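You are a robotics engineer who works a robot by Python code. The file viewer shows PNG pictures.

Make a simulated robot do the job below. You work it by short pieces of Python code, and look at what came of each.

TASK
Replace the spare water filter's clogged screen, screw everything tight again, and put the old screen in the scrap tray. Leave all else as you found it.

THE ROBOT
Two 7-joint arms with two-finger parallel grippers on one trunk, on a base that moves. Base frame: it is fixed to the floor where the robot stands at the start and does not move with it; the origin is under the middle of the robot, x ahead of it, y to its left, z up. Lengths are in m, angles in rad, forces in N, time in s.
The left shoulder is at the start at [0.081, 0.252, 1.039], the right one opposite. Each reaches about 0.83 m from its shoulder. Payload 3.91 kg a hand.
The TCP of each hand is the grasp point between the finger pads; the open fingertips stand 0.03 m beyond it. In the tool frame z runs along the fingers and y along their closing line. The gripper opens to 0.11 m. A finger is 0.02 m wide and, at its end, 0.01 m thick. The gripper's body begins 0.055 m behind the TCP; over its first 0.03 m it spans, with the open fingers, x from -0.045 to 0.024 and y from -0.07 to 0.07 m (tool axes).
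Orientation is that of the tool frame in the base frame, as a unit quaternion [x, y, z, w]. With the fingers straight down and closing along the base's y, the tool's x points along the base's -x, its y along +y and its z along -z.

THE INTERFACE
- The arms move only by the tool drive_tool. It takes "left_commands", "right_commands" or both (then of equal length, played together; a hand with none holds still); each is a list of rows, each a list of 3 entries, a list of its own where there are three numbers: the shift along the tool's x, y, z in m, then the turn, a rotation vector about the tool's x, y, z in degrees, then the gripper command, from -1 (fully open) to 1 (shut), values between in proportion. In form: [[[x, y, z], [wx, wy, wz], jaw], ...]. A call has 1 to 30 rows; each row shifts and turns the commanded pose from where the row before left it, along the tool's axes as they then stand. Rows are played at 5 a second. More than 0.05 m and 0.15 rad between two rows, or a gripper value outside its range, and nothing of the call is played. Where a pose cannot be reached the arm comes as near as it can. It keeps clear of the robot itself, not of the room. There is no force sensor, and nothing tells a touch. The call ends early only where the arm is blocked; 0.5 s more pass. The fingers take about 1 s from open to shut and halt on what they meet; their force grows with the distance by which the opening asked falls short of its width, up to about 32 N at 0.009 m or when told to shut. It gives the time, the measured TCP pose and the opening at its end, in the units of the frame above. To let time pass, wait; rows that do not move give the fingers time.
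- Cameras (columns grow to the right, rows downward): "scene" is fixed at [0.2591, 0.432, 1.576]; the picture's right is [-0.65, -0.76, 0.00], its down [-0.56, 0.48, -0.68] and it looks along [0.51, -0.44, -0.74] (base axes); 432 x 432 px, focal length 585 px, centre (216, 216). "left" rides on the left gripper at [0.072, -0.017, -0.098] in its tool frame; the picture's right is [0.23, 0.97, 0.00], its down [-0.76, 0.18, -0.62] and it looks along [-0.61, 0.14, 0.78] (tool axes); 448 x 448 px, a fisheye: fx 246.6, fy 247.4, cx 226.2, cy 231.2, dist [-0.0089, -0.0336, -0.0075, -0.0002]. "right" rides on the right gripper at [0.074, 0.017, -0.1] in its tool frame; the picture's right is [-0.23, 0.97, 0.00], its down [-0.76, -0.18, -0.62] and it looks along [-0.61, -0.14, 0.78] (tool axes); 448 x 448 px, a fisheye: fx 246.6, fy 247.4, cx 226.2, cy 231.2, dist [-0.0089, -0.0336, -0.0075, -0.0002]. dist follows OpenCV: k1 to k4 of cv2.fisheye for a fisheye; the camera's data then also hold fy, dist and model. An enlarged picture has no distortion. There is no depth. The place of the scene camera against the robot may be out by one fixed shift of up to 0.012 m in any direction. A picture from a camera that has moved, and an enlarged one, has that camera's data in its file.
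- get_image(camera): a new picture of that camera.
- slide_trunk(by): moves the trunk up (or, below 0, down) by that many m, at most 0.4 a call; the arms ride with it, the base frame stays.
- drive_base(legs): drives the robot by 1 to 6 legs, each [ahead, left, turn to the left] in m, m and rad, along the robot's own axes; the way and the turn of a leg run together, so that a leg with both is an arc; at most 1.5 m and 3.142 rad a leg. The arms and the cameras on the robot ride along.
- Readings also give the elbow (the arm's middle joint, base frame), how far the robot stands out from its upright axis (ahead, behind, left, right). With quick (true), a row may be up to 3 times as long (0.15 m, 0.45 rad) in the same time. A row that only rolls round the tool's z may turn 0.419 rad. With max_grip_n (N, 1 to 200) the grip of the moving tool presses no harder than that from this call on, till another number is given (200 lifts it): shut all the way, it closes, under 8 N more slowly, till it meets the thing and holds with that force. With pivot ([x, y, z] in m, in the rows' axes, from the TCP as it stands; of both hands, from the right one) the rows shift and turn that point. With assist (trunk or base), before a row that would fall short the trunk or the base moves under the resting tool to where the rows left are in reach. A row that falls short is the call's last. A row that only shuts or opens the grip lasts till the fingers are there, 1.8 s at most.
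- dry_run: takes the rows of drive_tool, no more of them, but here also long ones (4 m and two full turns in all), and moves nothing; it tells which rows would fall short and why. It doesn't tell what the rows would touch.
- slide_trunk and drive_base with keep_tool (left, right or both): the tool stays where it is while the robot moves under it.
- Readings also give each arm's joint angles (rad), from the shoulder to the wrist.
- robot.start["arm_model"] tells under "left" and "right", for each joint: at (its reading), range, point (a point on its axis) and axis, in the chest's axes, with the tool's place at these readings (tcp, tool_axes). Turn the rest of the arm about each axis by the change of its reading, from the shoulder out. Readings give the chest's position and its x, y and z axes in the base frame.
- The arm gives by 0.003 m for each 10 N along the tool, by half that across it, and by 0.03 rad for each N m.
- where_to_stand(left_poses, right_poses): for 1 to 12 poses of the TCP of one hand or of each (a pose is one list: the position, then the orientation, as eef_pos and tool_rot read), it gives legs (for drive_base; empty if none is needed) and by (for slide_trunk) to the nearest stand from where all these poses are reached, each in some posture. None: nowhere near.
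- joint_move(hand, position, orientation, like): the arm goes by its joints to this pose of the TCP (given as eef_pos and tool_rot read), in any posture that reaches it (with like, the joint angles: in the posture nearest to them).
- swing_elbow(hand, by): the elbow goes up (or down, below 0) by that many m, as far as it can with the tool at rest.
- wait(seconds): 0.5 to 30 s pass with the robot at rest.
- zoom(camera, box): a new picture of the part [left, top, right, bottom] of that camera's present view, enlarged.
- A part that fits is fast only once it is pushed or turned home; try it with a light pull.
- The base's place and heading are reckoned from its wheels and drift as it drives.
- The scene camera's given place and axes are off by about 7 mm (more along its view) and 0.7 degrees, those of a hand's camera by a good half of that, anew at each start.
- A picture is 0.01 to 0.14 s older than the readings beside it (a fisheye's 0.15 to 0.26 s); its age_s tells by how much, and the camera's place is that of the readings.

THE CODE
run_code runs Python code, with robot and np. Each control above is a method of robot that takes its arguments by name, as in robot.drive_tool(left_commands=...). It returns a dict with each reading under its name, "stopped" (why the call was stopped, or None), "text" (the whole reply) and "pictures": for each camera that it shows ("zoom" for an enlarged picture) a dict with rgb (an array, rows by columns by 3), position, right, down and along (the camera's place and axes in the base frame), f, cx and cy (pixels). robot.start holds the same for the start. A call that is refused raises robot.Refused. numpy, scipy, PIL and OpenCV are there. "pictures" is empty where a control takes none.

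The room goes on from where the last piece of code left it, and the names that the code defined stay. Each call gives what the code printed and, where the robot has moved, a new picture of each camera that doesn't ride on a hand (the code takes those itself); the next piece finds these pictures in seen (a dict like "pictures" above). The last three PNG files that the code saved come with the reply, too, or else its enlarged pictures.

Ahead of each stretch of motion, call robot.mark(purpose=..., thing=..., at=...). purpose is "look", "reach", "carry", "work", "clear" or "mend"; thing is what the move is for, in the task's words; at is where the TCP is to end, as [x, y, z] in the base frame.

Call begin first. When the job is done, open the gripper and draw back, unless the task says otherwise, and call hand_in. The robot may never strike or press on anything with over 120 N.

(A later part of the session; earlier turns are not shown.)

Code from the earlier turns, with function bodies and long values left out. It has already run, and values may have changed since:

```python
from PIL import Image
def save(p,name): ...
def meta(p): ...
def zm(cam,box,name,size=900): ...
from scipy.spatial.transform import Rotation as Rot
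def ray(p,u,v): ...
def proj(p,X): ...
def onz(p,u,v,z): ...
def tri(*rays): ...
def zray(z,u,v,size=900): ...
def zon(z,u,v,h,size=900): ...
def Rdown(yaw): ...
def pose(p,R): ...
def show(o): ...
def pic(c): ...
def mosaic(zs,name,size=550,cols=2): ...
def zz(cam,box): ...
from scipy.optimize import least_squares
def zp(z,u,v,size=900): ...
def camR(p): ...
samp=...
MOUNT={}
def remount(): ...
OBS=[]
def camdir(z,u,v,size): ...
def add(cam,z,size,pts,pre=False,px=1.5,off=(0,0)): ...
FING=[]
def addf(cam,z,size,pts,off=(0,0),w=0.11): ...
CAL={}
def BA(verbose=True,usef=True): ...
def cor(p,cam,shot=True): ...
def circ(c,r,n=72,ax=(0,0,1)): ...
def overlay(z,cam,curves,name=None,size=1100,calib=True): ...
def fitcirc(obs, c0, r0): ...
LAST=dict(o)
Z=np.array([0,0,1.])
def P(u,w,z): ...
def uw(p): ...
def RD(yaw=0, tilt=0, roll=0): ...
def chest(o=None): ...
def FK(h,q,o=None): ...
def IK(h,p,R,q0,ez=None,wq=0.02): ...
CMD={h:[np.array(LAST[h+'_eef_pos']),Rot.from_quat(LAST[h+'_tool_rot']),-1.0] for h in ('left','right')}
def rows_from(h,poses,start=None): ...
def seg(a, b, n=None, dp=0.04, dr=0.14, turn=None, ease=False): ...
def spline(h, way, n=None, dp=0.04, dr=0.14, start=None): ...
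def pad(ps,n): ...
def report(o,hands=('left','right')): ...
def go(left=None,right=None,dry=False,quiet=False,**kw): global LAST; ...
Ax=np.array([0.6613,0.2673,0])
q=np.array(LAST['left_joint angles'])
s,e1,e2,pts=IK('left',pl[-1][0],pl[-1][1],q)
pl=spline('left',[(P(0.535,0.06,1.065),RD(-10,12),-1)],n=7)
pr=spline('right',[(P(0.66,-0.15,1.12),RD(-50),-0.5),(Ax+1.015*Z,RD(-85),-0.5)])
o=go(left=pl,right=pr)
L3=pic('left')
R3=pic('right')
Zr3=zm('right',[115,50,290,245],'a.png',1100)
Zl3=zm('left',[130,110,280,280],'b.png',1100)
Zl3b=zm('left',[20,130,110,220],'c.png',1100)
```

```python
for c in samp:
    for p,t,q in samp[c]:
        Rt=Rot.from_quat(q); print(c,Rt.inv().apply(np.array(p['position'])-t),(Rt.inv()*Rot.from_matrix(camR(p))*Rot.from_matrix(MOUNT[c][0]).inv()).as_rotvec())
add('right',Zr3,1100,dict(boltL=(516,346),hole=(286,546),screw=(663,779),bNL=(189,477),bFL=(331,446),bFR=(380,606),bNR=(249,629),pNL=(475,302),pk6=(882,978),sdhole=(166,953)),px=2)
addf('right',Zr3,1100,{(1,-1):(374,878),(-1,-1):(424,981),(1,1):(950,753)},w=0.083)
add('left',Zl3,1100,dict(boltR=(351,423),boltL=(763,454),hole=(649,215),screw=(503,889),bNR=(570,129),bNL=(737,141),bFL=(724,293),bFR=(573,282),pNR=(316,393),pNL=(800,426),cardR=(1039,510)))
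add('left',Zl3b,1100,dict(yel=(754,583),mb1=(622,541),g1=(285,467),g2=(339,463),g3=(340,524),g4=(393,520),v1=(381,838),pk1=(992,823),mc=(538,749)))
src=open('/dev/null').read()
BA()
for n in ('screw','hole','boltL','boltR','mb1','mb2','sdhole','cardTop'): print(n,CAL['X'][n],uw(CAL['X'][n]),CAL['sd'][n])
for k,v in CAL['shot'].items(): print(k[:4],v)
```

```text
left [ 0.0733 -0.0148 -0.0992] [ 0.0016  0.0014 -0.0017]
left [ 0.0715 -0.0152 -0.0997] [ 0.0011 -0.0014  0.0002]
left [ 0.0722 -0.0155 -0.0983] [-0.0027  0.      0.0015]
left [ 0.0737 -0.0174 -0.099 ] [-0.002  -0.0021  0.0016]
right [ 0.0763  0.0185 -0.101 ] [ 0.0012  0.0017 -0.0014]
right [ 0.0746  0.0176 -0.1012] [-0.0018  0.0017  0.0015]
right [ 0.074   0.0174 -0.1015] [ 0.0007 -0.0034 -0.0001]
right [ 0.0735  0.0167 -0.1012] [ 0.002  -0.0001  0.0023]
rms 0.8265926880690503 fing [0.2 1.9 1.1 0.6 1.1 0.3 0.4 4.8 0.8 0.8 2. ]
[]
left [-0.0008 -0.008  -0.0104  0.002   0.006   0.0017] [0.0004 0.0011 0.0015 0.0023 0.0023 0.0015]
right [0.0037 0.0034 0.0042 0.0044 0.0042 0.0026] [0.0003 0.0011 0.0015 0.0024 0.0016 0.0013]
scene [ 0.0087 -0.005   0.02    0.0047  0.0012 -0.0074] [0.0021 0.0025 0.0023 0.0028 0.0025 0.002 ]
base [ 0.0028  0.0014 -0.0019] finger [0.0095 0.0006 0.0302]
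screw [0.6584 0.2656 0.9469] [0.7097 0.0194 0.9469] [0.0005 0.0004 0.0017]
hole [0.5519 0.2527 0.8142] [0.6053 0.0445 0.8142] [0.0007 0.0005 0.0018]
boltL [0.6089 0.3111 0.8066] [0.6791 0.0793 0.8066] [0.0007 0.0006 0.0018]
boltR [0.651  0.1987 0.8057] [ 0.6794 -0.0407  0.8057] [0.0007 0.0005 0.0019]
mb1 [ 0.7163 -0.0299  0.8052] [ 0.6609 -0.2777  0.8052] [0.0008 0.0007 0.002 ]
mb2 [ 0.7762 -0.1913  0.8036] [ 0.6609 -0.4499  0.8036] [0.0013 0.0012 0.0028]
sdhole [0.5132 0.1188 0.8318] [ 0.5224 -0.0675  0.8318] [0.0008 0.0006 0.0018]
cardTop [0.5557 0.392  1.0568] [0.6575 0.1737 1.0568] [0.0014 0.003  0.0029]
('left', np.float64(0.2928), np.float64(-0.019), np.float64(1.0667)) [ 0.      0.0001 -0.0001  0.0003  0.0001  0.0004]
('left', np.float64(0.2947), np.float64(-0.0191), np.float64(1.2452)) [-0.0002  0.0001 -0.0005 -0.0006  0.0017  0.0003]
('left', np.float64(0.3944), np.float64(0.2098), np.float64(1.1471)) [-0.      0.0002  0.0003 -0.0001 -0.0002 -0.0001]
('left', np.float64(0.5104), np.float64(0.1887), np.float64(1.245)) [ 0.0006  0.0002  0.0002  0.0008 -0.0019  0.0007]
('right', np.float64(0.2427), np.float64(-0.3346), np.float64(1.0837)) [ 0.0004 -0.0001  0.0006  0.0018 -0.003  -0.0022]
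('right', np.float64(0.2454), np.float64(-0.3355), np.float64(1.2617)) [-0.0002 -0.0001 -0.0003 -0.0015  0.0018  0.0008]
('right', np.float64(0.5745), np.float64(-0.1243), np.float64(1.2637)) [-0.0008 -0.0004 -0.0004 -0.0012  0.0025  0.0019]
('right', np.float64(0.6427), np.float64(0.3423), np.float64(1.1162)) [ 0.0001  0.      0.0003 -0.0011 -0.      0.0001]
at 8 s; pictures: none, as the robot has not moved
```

```python
EEF={}
def keyof(cam,p): return (cam,)+tuple(np.round(p['position'],4))+tuple(np.round(p['along'],4))
for c in samp:
    for p,t,q in samp[c]: EEF[keyof(c,p)]=(np.array(t),Rot.from_quat(q))
def note_shot(cam,p):
    if cam=='scene': return
    k=keyof(cam,p)
    if k not in EEF:
        EEF[k]=(np.array(LAST[cam+'_eef_pos']),Rot.from_quat(LAST[cam+'_tool_rot']))
        if np.linalg.norm(EEF[k][1].inv().apply(np.array(p['position'])-EEF[k][0])-MOUNT[cam][1])<0.006:
            samp[cam].append((meta(p),LAST[cam+'_eef_pos'],LAST[cam+'_tool_rot']))
def zz(cam,box):
    b=np.array(box,float); lim=432 if cam=='scene' else 448
    z=robot.zoom(camera=cam,box=[int(v) for v in np.clip(np.round(b),0,lim)])['pictures']['zoom']; note_shot(cam,z); z['cam']=cam; return z
def zm(cam,box,name,size=1100):
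    z=zz(cam,box); Image.fromarray(np.asarray(z['rgb']).astype('uint8')).resize((size,size),Image.LANCZOS).save(name); return z
def pic(c):
    p=robot.get_image(camera=c)['pictures'][c]; note_shot(c,p); p['cam']=c; return p
def fused(cam,key,R,pos):
    # returns fused nominal camera pose and tool pose
    Rm,tm=MOUNT[cam]; Rt=Rot.from_matrix(R@Rm.T); pt=pos-Rt.apply(tm)
    if key in EEF:
        pe,Re=EEF[key]; Rt=Rot.concatenate([Rt,Re]).mean(); pt=(pt+pe)/2
    return Rt.as_matrix()@Rm, pt+Rt.apply(tm), Rt, pt
def BA(verbose=True,sp=0.0006,sr=0.0012):
    remount()
    names=sorted({o['n'] for o in OBS}); keys=sorted({o['key'] for o in OBS if o['cam']!='scene'})
    X0={}
    for n in names:
        rs=[(o['p'],o['R']@o['d']) for o in OBS if o['n']==n]
        X0[n]=CAL['X'][n] if n in CAL['X'] else (tri(*rs)[0] if len(rs)>1 else rs[0][0]+0.3*rs[0][1])
    ci={'left':0,'right':1,'scene':2}
    nk=len(keys); x0=np.concatenate([CAL['left'],CAL['right'],CAL['scene'],np.zeros(3),[0.01,0,0.03],np.zeros(6*nk)]+[X0[n] for n in names])
    I=np.array([ci[o['cam']] for o in OBS]); K=np.array([keys.index(o['key']) if o['cam']!='scene' else nk for o in OBS]); N=np.array([names.index(o['n']) for o in OBS])
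    Fu=[fused(o['cam'],o['key'],o['R'],o['p']) if o['cam']!='scene' else (o['R'],o['p'],None,o['p']) for o in OBS]
    Rr=np.array([f[0] for f in Fu]); Pp=np.array([f[1] for f in Fu]); TC=np.array([f[3] for f in Fu])
    D=np.array([o['d'] for o in OBS]); Sg=np.array([o['s'] for o in OBS]); PRE=np.array([o['pre'] for o in OBS])
    E1=np.cross(D,[0,1,0]); E1/=np.linalg.norm(E1,axis=1)[:,None]; E2=np.cross(D,E1)
    FI=np.array([ci[f[0]] for f in FING]); FD=np.array([f[1] for f in FING]); FS=np.array([f[2:5] for f in FING]); FR=np.array([MOUNT[f[0]][0] for f in FING]); FT=np.array([MOUNT[f[0]][1] for f in FING])
    def res(x):
        c=x[:18].reshape(3,6); b=x[18:21]; fa=x[21:24]; k=np.vstack([x[24:24+6*nk].reshape(nk,6),np.zeros(6)]); X=x[24+6*nk:].reshape(-1,3)[N]
        Xb=Rot.from_rotvec([0,0,b[2]]).apply(X)+[b[0],b[1],0]; X=np.where(PRE[:,None],Xb,X)
        X=Rot.from_rotvec(k[K,3:]).inv().apply(X-TC-k[K,:3])+TC
        Xc=np.einsum('nij,ni->nj',Rr,X-Pp)
        Xc=Rot.from_rotvec(c[I,3:]).inv().apply(Xc-c[I,:3]); Xc/=np.linalg.norm(Xc,axis=1)[:,None]
        r=[np.c_[(Xc*E1).sum(1)/Sg,(Xc*E2).sum(1)/Sg].ravel()]
        q=np.einsum('nij,ni->nj',FR,np.c_[FS[:,0]*fa[0],FS[:,1]*(FS[:,2]/2+fa[1]),np.full(len(FS),fa[2])]-FT)
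        q=Rot.from_rotvec(c[FI,3:]).inv().apply(q-c[FI,:3]); q/=np.linalg.norm(q,axis=1)[:,None]; r.append(np.cross(q,FD).ravel()/0.0018)
        r+=[(c[:2,:3]/[0.004,0.004,0.007]).ravel(),c[:2,3:].ravel()/0.007,c[2,:3]/[0.011,0.011,0.017],c[2,3:]/0.012,b/[0.005,0.005,0.01],(fa-[0.01,0,0.03])/[0.002,0.001,0.002],k[:nk,:3].ravel()/sp,k[:nk,3:].ravel()/sr]
        return np.concatenate(r)
    s=least_squares(res,x0,loss='soft_l1',f_scale=2,x_scale=0.001,max_nfev=15)
    x=s.x; cov=np.linalg.pinv(s.jac.T@s.jac); sd=np.sqrt(np.diag(cov))
    for c,i in ci.items(): CAL[c]=x[6*i:6*i+6]
    CAL['X']={n:x[24+6*nk+3*i:27+6*nk+3*i] for i,n in enumerate(names)}
    CAL['sd']={n:sd[24+6*nk+3*i:27+6*nk+3*i] for i,n in enumerate(names)}
    CAL['shot']={k:x[24+6*i:30+6*i] for i,k in enumerate(keys)}; CAL['fa']=x[21:24]
    r=res(x); ro=np.linalg.norm(r[:2*len(OBS)].reshape(-1,2),axis=1)
    if verbose:
        print('rms',np.sqrt(np.mean(ro**2)),'fing',np.round(np.linalg.norm(r[2*len(OBS):2*len(OBS)+3*len(FING)].reshape(-1,3),axis=1),1))
        print([(o['cam'],o['n'],round(float(e),1)) for o,e in zip(OBS,ro) if e>3])
        for c,i in ci.items(): print(c,CAL[c],sd[6*i:6*i+6])
        print('base',x[18:21],'finger',x[21:24])
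        for n in ('screw','hole','boltL'): print(n,uw(CAL['X'][n]),CAL['sd'][n])
def toolof(p,cam=None):
    cam=cam or p['cam']; key=keyof(cam,p); _,_,Rt,pt=fused(cam,key,camR(p),np.array(p['position'],float))
    if key in CAL['shot']:
        k=CAL['shot'][key]; Rt=Rot.from_rotvec(k[3:])*Rt; pt=pt+k[:3]
    return pt,Rt
def cor(p,cam=None,tool=None):
    cam=cam or p['cam']; q=dict(p); c=CAL[cam]
    if cam=='scene': R=camR(p); pos=np.array(p['position'],float)
    else:
        pt,Rt=tool or toolof(p,cam); R=Rt.as_matrix()@MOUNT[cam][0]; pos=pt+Rt.apply(MOUNT[cam][1])
    q['position']=pos+R@c[:3]; q['right'],q['down'],q['along']=(R@Rot.from_rotvec(c[3:]).as_matrix()).T
    return q
def intool(p,cam=None): return cor(p,cam,tool=(np.zeros(3),Rot.identity()))
BA()
for h,p in (('left',L3),('right',R3)):
    pt,Rt=toolof(p,h); print(h,'true-cmd',uw(pt-CMD[h][0]),uw((Rt*CMD[h][1].inv()).as_rotvec()))
```

```text
rms 0.8207344768184344 fing [0.5 1.2 0.6 0.6 0.7 0.3 0.3 3.1 0.6 0.8 1.4]
[]
left [-0.0001 -0.0073 -0.0103  0.0011  0.0045  0.0018] [0.0004 0.0012 0.0017 0.0023 0.0022 0.0017]
right [0.0041 0.0033 0.0035 0.0023 0.004  0.0022] [0.0003 0.0012 0.0017 0.0024 0.0016 0.0014]
scene [ 0.0072 -0.0042  0.0187  0.0062  0.0023 -0.0068] [0.0021 0.0026 0.0025 0.0029 0.0024 0.002 ]
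base [ 0.0032  0.001  -0.0017] finger [0.0095 0.0004 0.0293]
screw [0.7106 0.0199 0.9473] [0.0006 0.0005 0.0018]
hole [0.6061 0.0449 0.8144] [0.0008 0.0006 0.0019]
boltL [0.68   0.0797 0.8068] [0.0007 0.0006 0.002 ]
left true-cmd [0.0011 0.0004 0.0007] [0.0053 0.0001 0.0054]
right true-cmd [-0.0012  0.0015  0.0002] [ 0.0001 -0.0035  0.0019]
at 8 s; pictures: none, as the robot has not moved
```

```python
def sync(h,p,g=1.0):
    pt,Rt=toolof(p,h); CMD[h][0]=CMD[h][0]+g*(pt-CMD[h][0]); CMD[h][1]=Rot.from_rotvec(g*(Rt*CMD[h][1].inv()).as_rotvec())*CMD[h][1]
sync('right',R3,0.8); sync('left',L3,0.7)
Ax=P(0.7106,0.0199,0); ZB=0.928
o=go(right=seg(CMD['right'],(Ax+ZB*Z,RD(-87),-0.4),n=4,ease=True))
Zr4=zm('right',[120,110,330,320],'a.png'); Zl4=zm('left',[140,150,260,270],'b.png')
pt,Rt=toolof(Zr4); print(uw(pt),uw((Rt*CMD['right'][1].inv()).as_rotvec()))
```

```text
t 9.4 stopped None trunk [-0.478, 0.036]
right uwz [0.712  0.0206 0.9284] err mm [1.4 0.7 0.4] rot err mrad [-2. -4.  3.] width 0.077 q [1.611, 0.197, -1.59, 1.506, 1.346, -1.494, 2.836] elbow [ 0.6058 -0.2687  1.1477]
[0.7112 0.0194 0.9279] [-0.0024 -0.0029  0.0022]
at 9 s; pictures: scene, a.png, b.png
```

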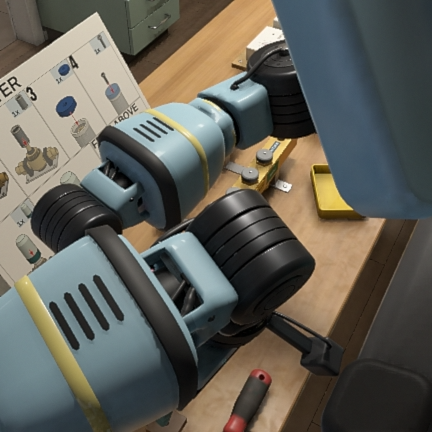

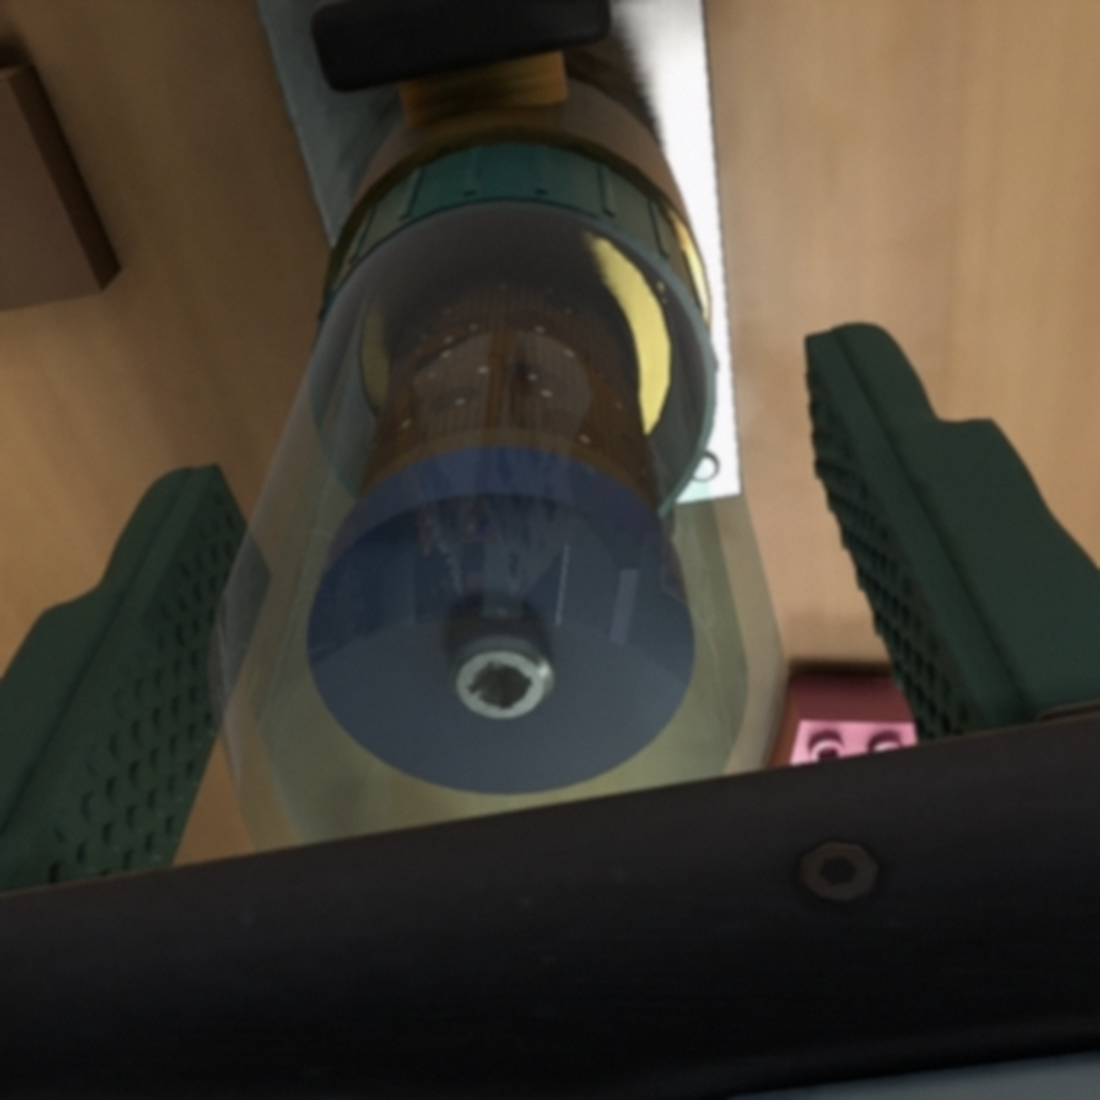

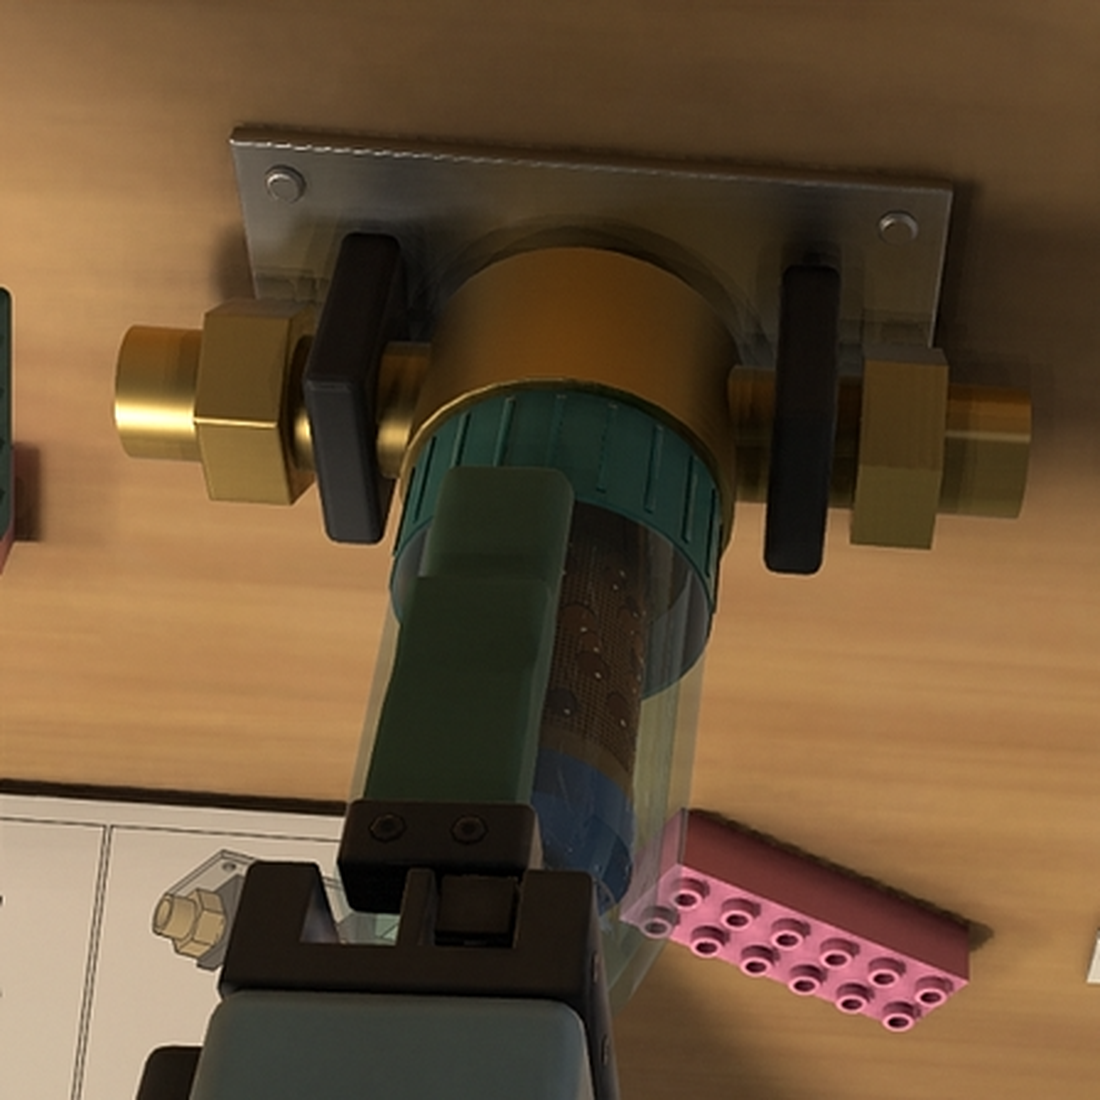

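```python
add('right',Zr4,1100,dict(screw=(502,685),bFR=(103,289)),px=2.5)
addf('right',Zr4,1100,{(1,-1):(218,463),(-1,-1):(270,574),(1,1):(805,336)},w=0.077)
BA()
pt,Rt=toolof(Zr4); print(uw(pt),'screw in tool',Rt.inv().apply(CAL['X']['screw']-pt))
t=intool(Zr4); print(zon(t,502,685,-0.0193,1100))
# right finger seen from the left camera: outer face of the finger tip
cl=cor(Zl4)
for u_,v_ in ((445,468),(572,470)):
    o_,d_=zray(cl,u_,v_,1100); ot=Rt.inv().apply(o_-pt); dt=Rt.inv().apply(d_); print(ot+dt*(-0.0465-ot[1])/dt[1])
```

```text
rms 0.8206313691389583 fing [0.7 1.5 0.8 0.8 0.7 0.8 0.5 2.8 0.6 1.  1.2 0.1 1.3 0.9]
[]
left [-0.0002 -0.0068 -0.0112  0.0021  0.0058  0.0019] [0.0004 0.0012 0.0016 0.0022 0.0021 0.0017]
right [0.0045 0.0033 0.0025 0.0031 0.0034 0.0015] [0.0003 0.0011 0.0016 0.0022 0.0014 0.0013]
scene [ 0.0071 -0.005   0.0167  0.005   0.0023 -0.0076] [0.002  0.0025 0.0023 0.0027 0.0023 0.0019]
base [ 0.0035  0.0017 -0.0018] finger [0.0094 0.0006 0.029 ]
screw [0.7108 0.0204 0.9468] [0.0004 0.0004 0.0018]
hole [0.6059 0.0455 0.8136] [0.0006 0.0005 0.0019]
boltL [0.68   0.0804 0.8059] [0.0006 0.0006 0.002 ]
[0.7111 0.0191 0.9286] screw in tool [ 0.0012 -0.0002 -0.0182]
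[ 0.0022  0.0001 -0.0193]
[-0.0102 -0.0465  0.031 ]
[ 0.0104 -0.0465  0.0314]
at 9 s; pictures: none, as the robot has not moved
```

```python
robot.mark(purpose='work',thing='filter bowl',at=list(Ax+ZB*Z))
p,R,_=CMD['right']
ps=[(p,R,1)]+seg((p,R,1),(p,Rot.from_euler('z',40,degrees=True)*R,1),n=5)
o=go(right=ps)
Zl5=zm('left',[140,150,260,270],'b.png'); Zr5=zm('right',[120,110,330,320],'a.png')
```

```text
t 11.5 stopped None trunk [-0.478, 0.036]
right uwz [0.7114 0.0197 0.928 ] err mm [ 0.8 -0.2  0. ] rot err mrad [ 0.6 -2.8  2.4] width 0.0581 q [1.641, 0.199, -1.623, 1.51, 1.374, -1.464, 2.143] elbow [ 0.6076 -0.2689  1.1537]
at 12 s; pictures: scene, b.png, a.png
```

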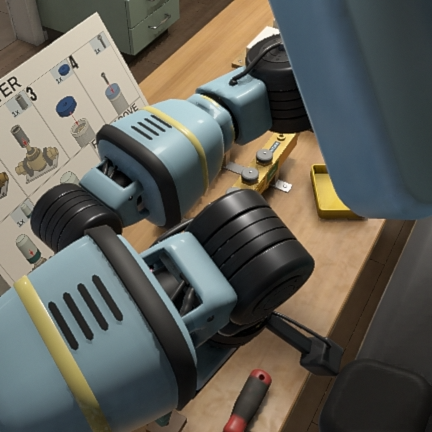

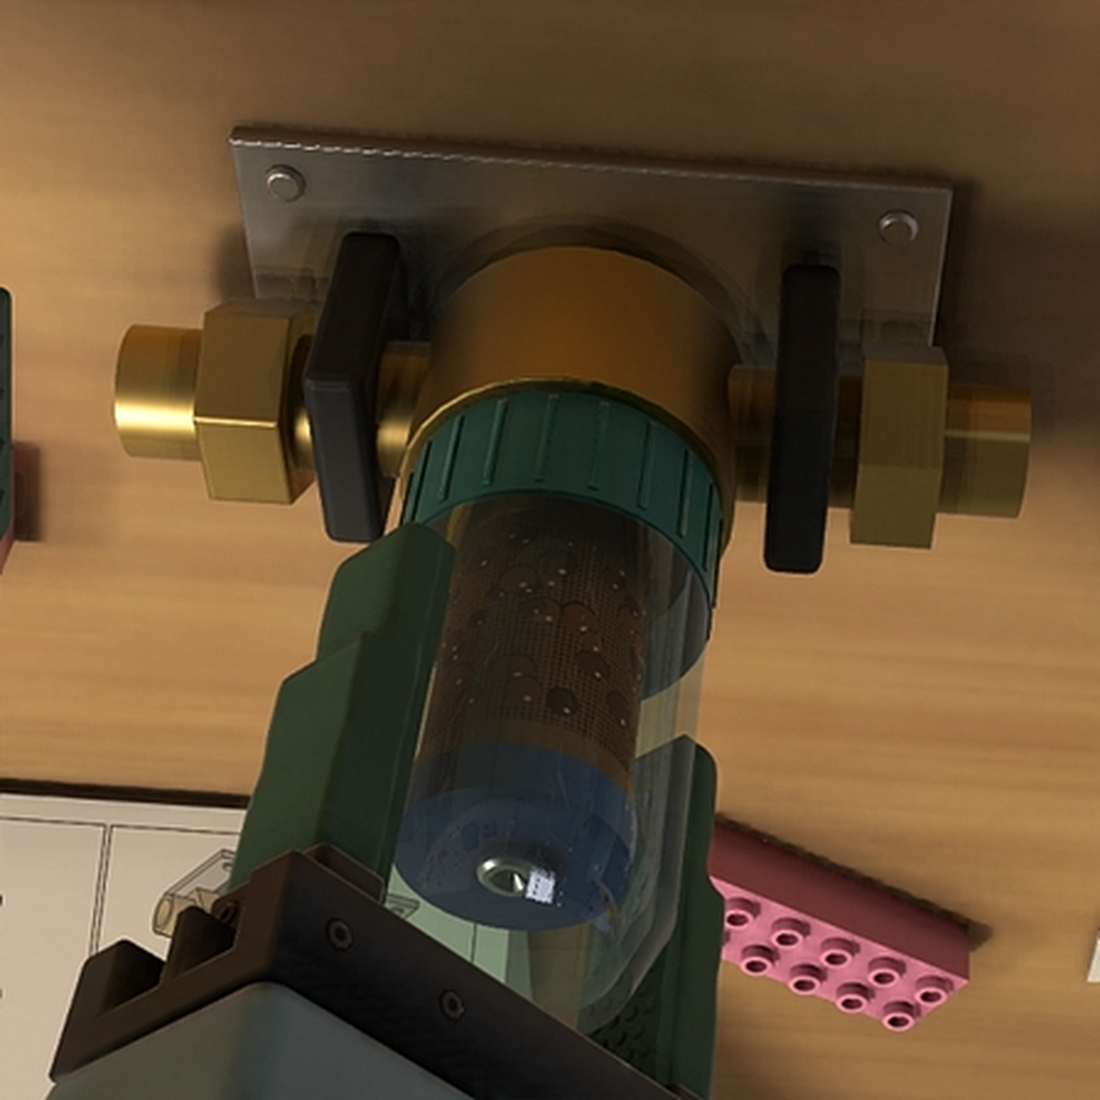

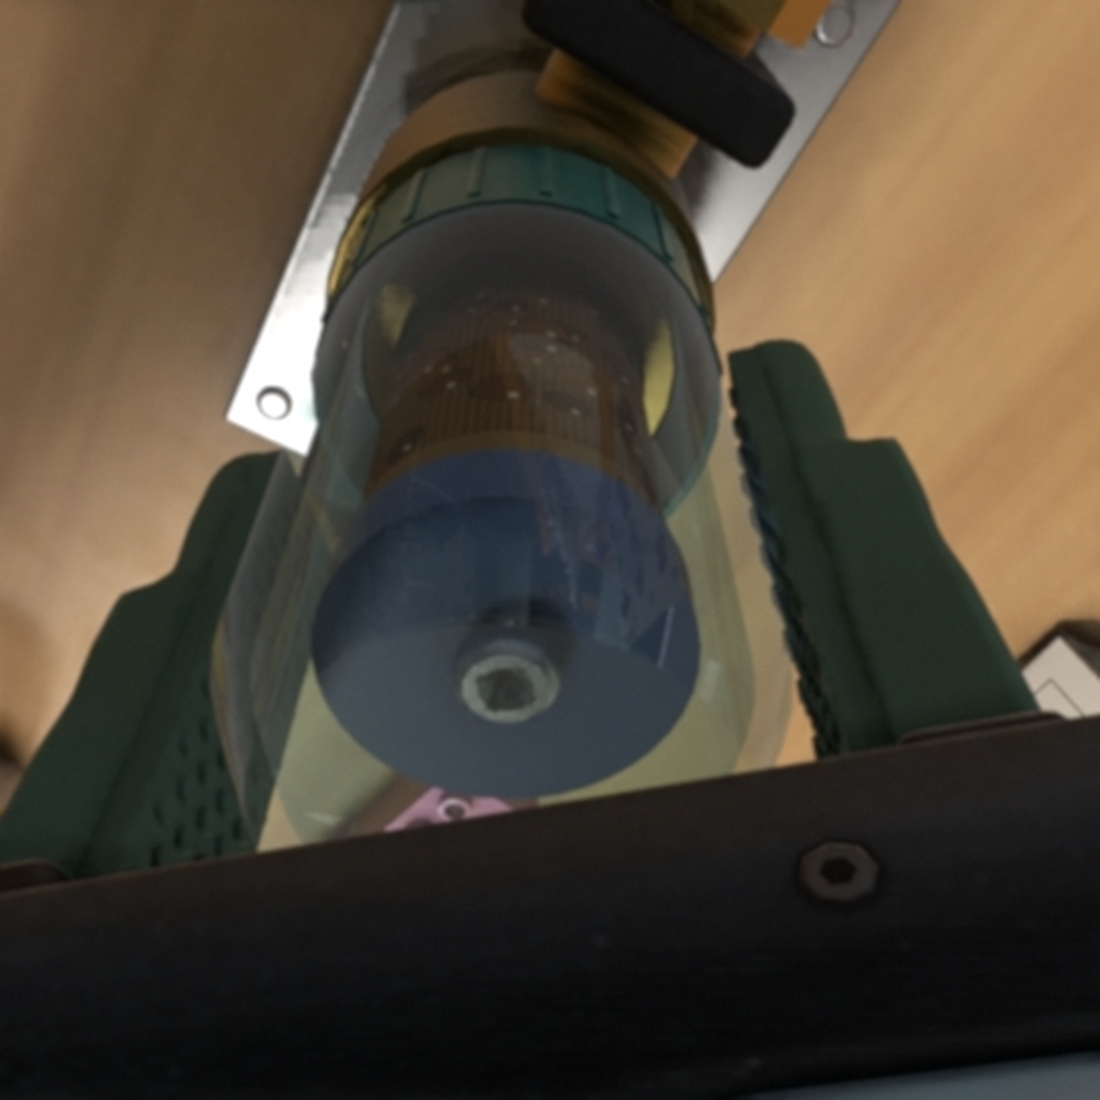

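```python
def rz(d): return Rot.from_euler('z',d,degrees=True)
def roll(start,deg,dz=0,jaw=None,step=22):
    p,R,j=start; jaw=j if jaw is None else jaw; n=int(np.ceil(abs(deg)/step))
    ax=-R.apply([0,0,1])
    return [(p+ax*dz*i/n,R*rz(-deg*i/n),jaw) for i in range(1,n+1)]
add('right',Zr5,1100,dict(screw=(508,689),boltR=(273,403),pNR=(226,414)),px=2.5)
try:
    o=go(right=roll(CMD['right'],286,0.0025))
except robot.Refused as e:
    print('refused',e)
Zl6=zm('left',[140,150,260,270],'b.png'); Zr6=zm('right',[120,110,330,320],'a.png')
```

```text
t 14.9 stopped None trunk [-0.478, 0.036]
right uwz [0.709  0.0209 0.9306] err mm [-1.6  1.   0.1] rot err mrad [-2.5  1.2  5.2] width 0.0581 q [1.772, 0.18, -1.791, 1.51, 1.511, -1.337, -2.831] elbow [ 0.615  -0.2641  1.1939]
at 15 s; pictures: scene, b.png, a.png
```

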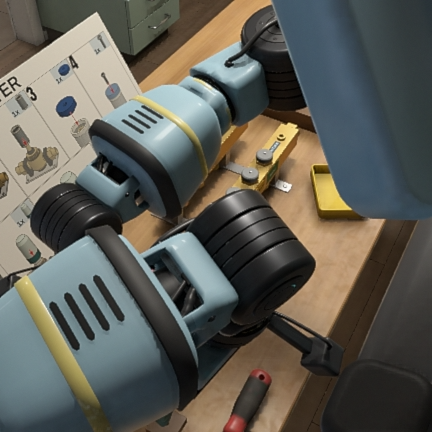

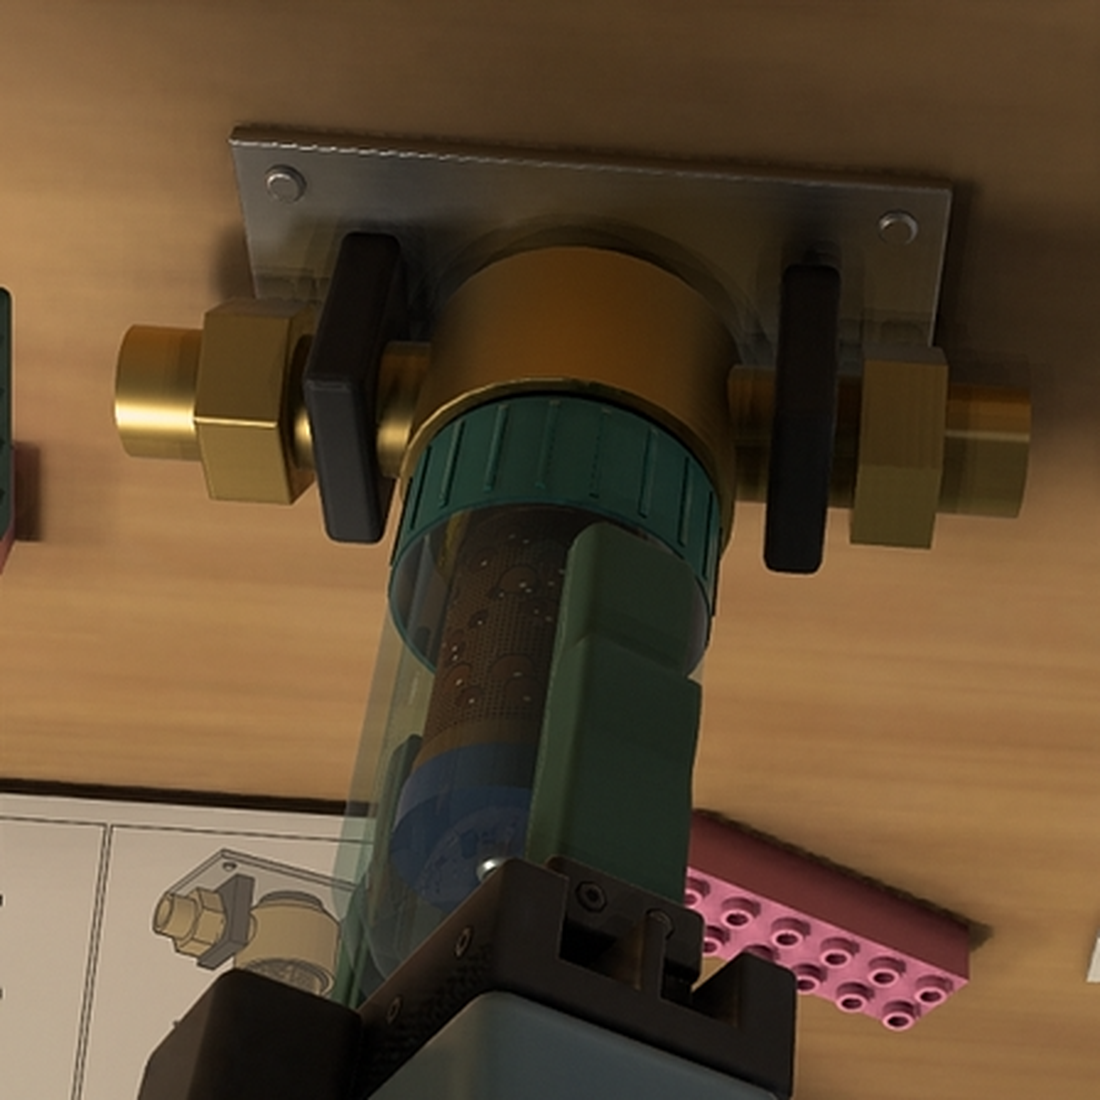

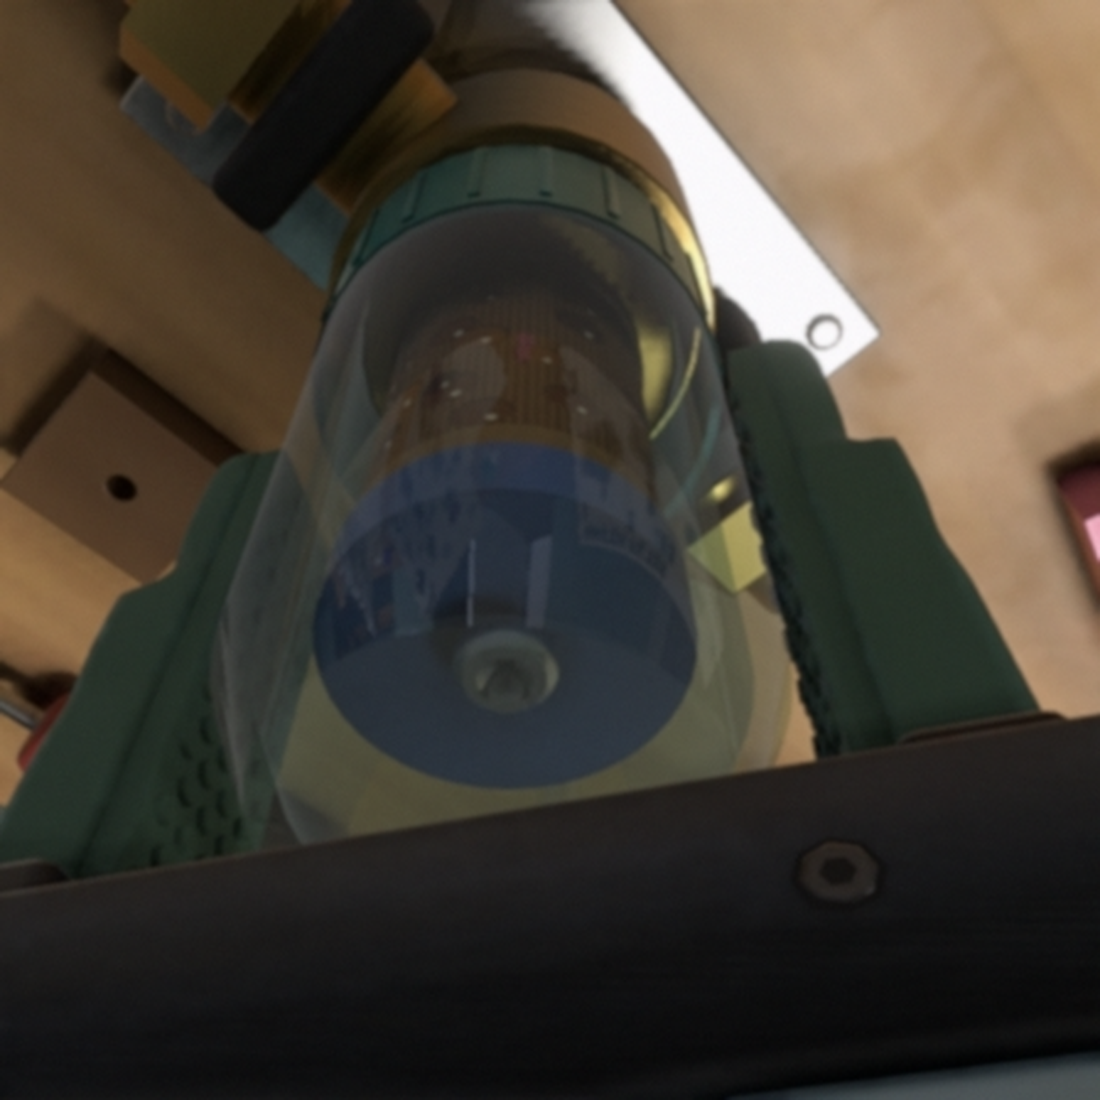

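```python
add('right',Zr6,1100,dict(screw=(506,679),hole=(121,487),bFL=(90,370)),px=3)
def regrip(h,deg,jaw_open=-0.3,dz=0):
    p,R,_=CMD[h]; ps=[(p,R,jaw_open)]; ps+=roll(ps[-1],deg,dz,step=23.5); p,R,_=ps[-1]; return ps+[(p,R,1)]
ps=regrip('right',-326)
o=go(right=ps)
Zl7=zm('left',[140,150,260,270],'a.png')
o=go(right=roll(CMD['right'],326,0.0045))
Zl8=zm('left',[140,150,260,270],'b.png'); Zr8=zm('right',[120,110,330,320],'c.png')
```

```text
t 19.5 stopped None trunk [-0.478, 0.036]
right uwz [0.7117 0.0195 0.9303] err mm [ 1.1 -0.4 -0.2] rot err mrad [ 2.   4.  -2.5] width 0.0573 q [1.625, 0.201, -1.597, 1.508, 1.367, -1.489, 2.84] elbow [ 0.6066 -0.2689  1.1535]
t 23.0 stopped None trunk [-0.478, 0.036]
right uwz [0.7108 0.0198 0.9336] err mm [ 0.2 -0.1 -1.4] rot err mrad [-1.3  3.8  0.9] width 0.0573 q [1.765, 0.182, -1.78, 1.51, 1.51, -1.347, -2.831] elbow [ 0.6156 -0.266   1.1921]
at 23 s; pictures: scene, a.png, b.png, c.png
```

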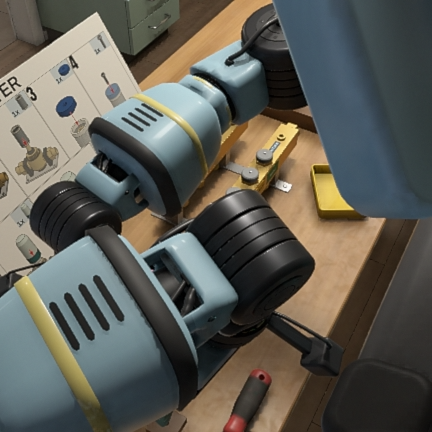

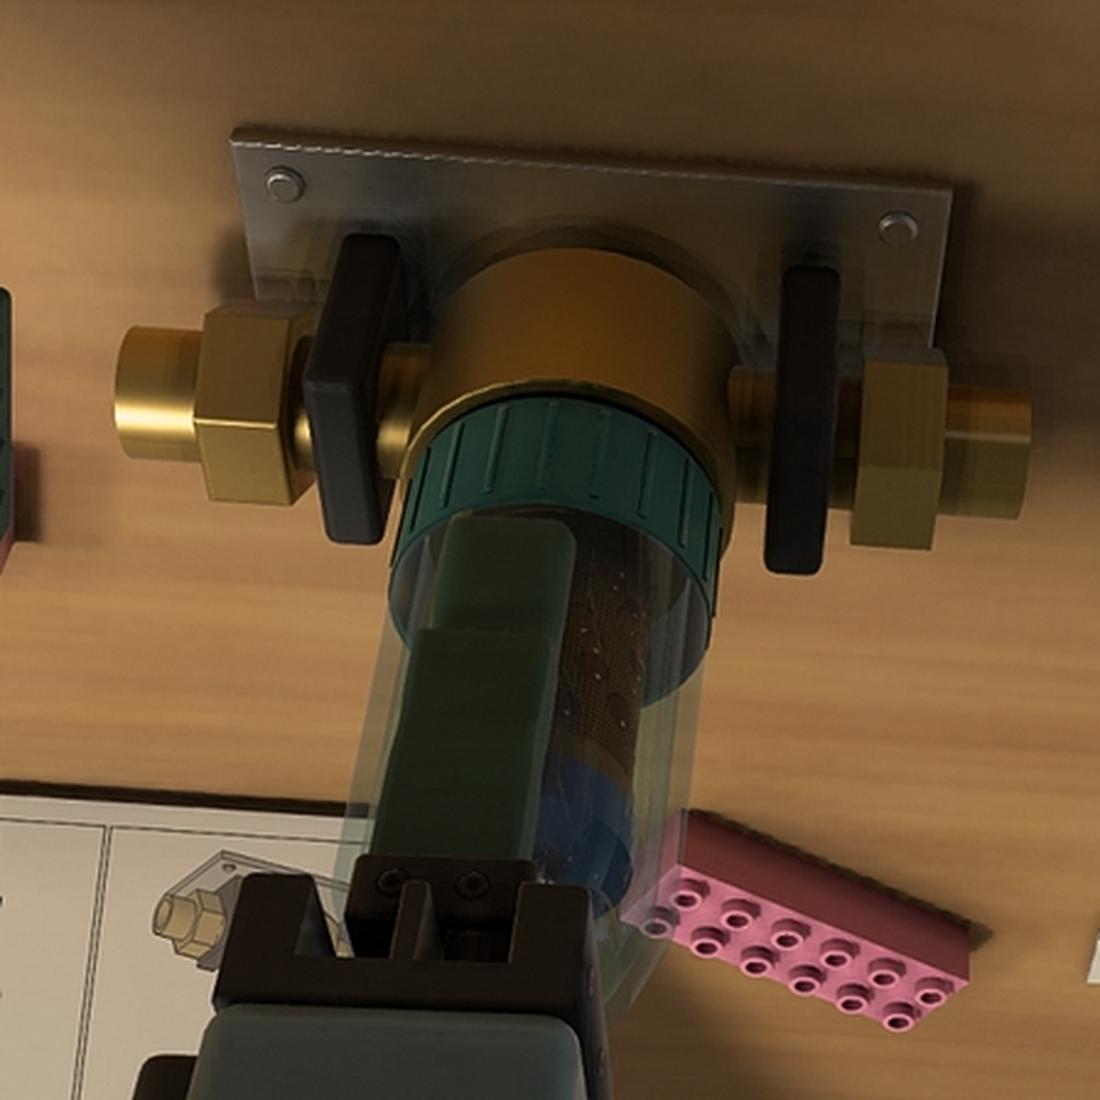

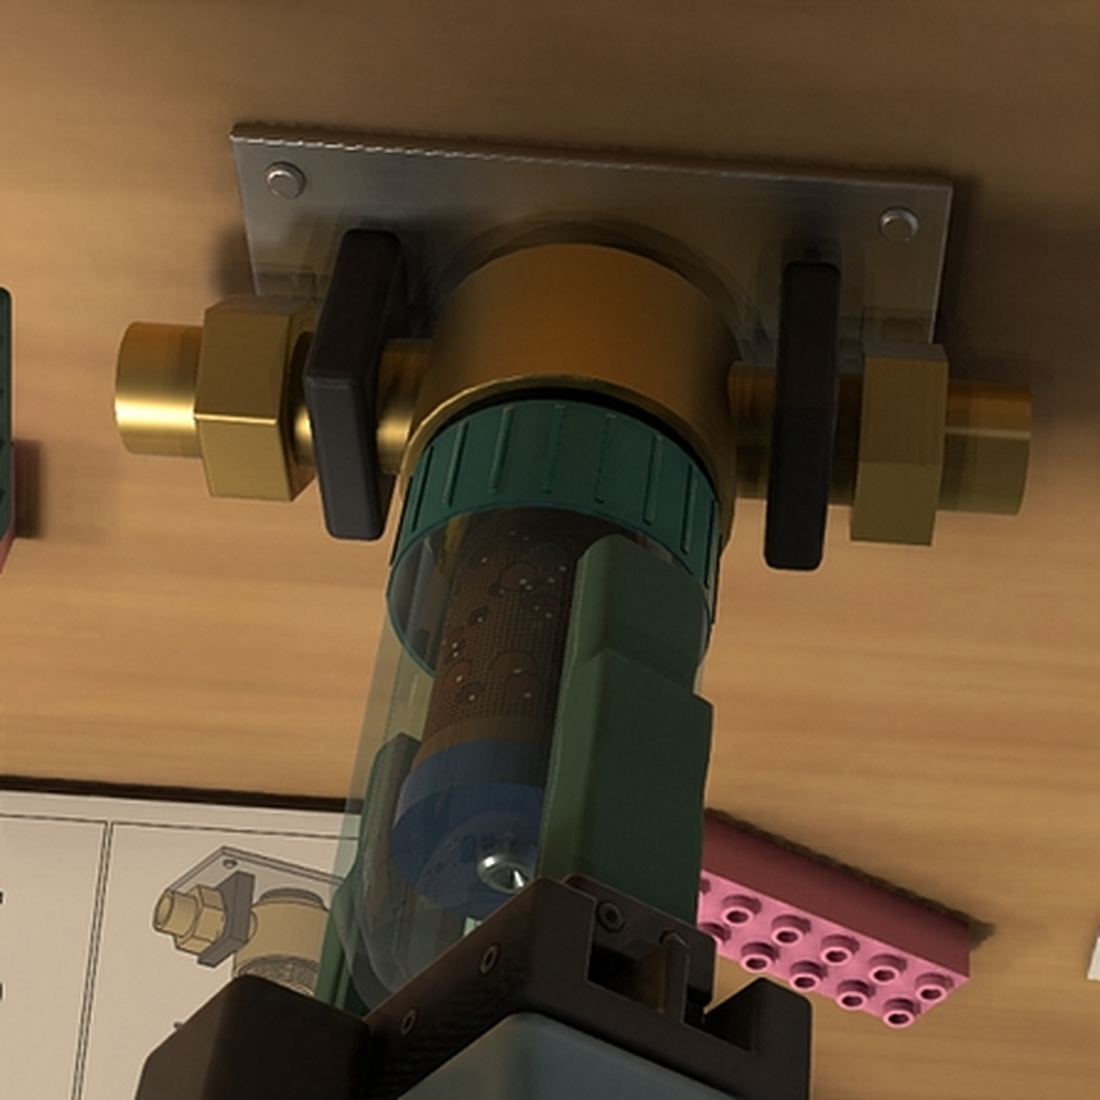

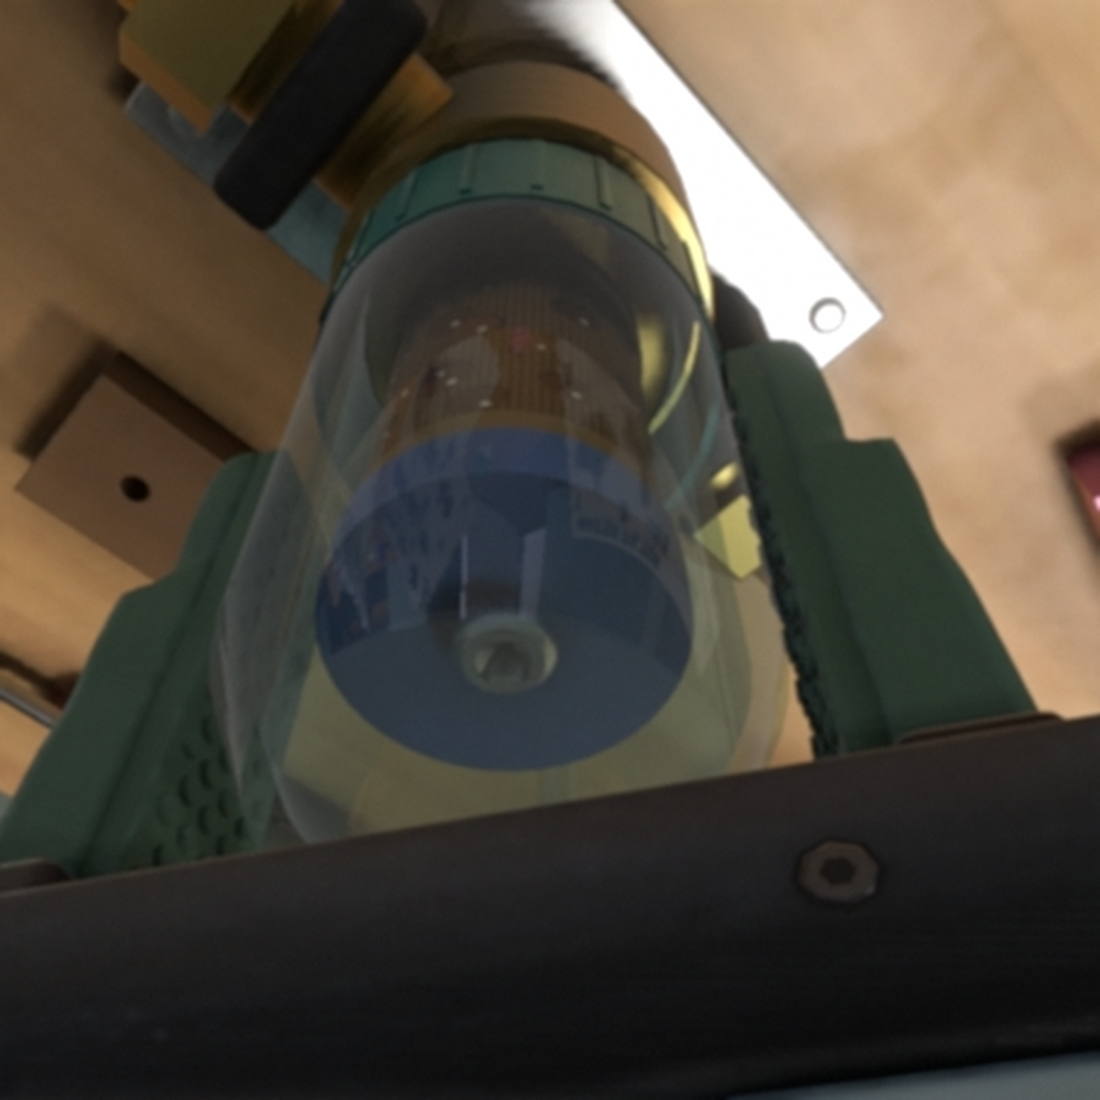

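```python
o=go(right=regrip('right',-326,dz=-0.003),quiet=True)
Zl9=zz('left',[170,175,230,235])
o=go(right=roll(CMD['right'],326,0.0035))
Zl10=zz('left',[170,175,230,235]); mosaic([Zl9,Zl10],'a.png',700)
```

```text
t 31.0 stopped None trunk [-0.478, 0.036]
right uwz [0.7098 0.0195 0.9334] err mm [-0.8 -0.4 -2.1] rot err mrad [-2.   5.7  0.9] width 0.0568 q [1.766, 0.182, -1.777, 1.508, 1.513, -1.349, -2.833] elbow [ 0.6145 -0.2649  1.1922]
at 31 s; pictures: scene, a.png
```

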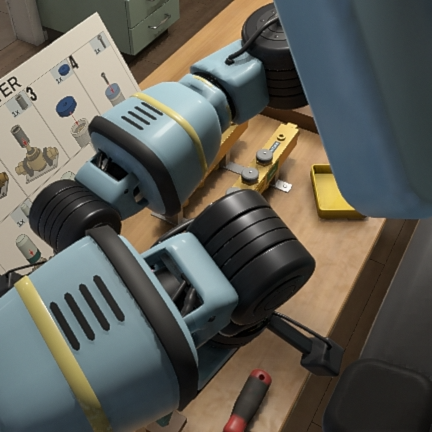

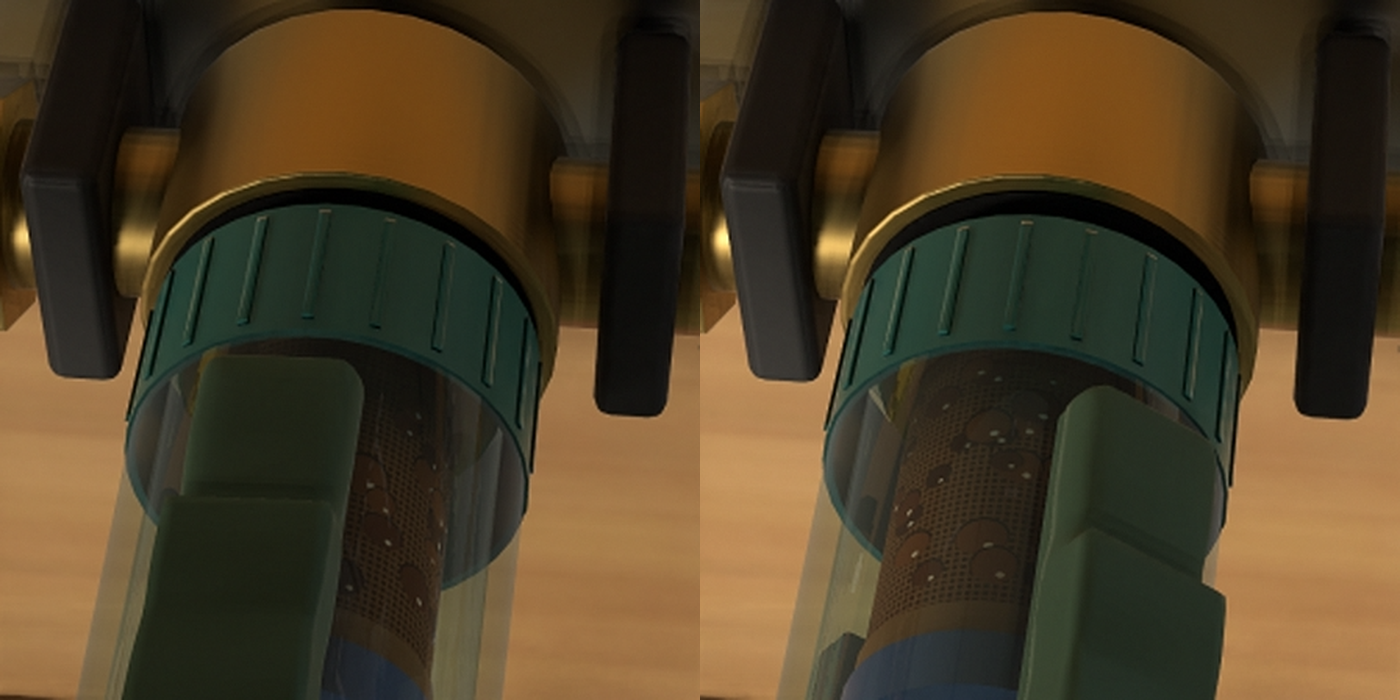

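```python
o=go(right=regrip('right',-326,dz=-0.002),quiet=True)
Zl9=zz('left',[170,175,230,235])
o=go(right=roll(CMD['right'],326,0.0035))
Zl10=zz('left',[170,175,230,235]); mosaic([Zl9,Zl10],'a.png',700)
```

```text
t 39.0 stopped None trunk [-0.478, 0.036]
right uwz [0.7096 0.0213 0.9364] err mm [-1.   1.4 -0.6] rot err mrad [0.6 4.4 0.9] width 0.0561 q [1.775, 0.183, -1.78, 1.511, 1.522, -1.346, -2.833] elbow [ 0.6128 -0.2651  1.1962]
at 39 s; pictures: scene, a.png
```

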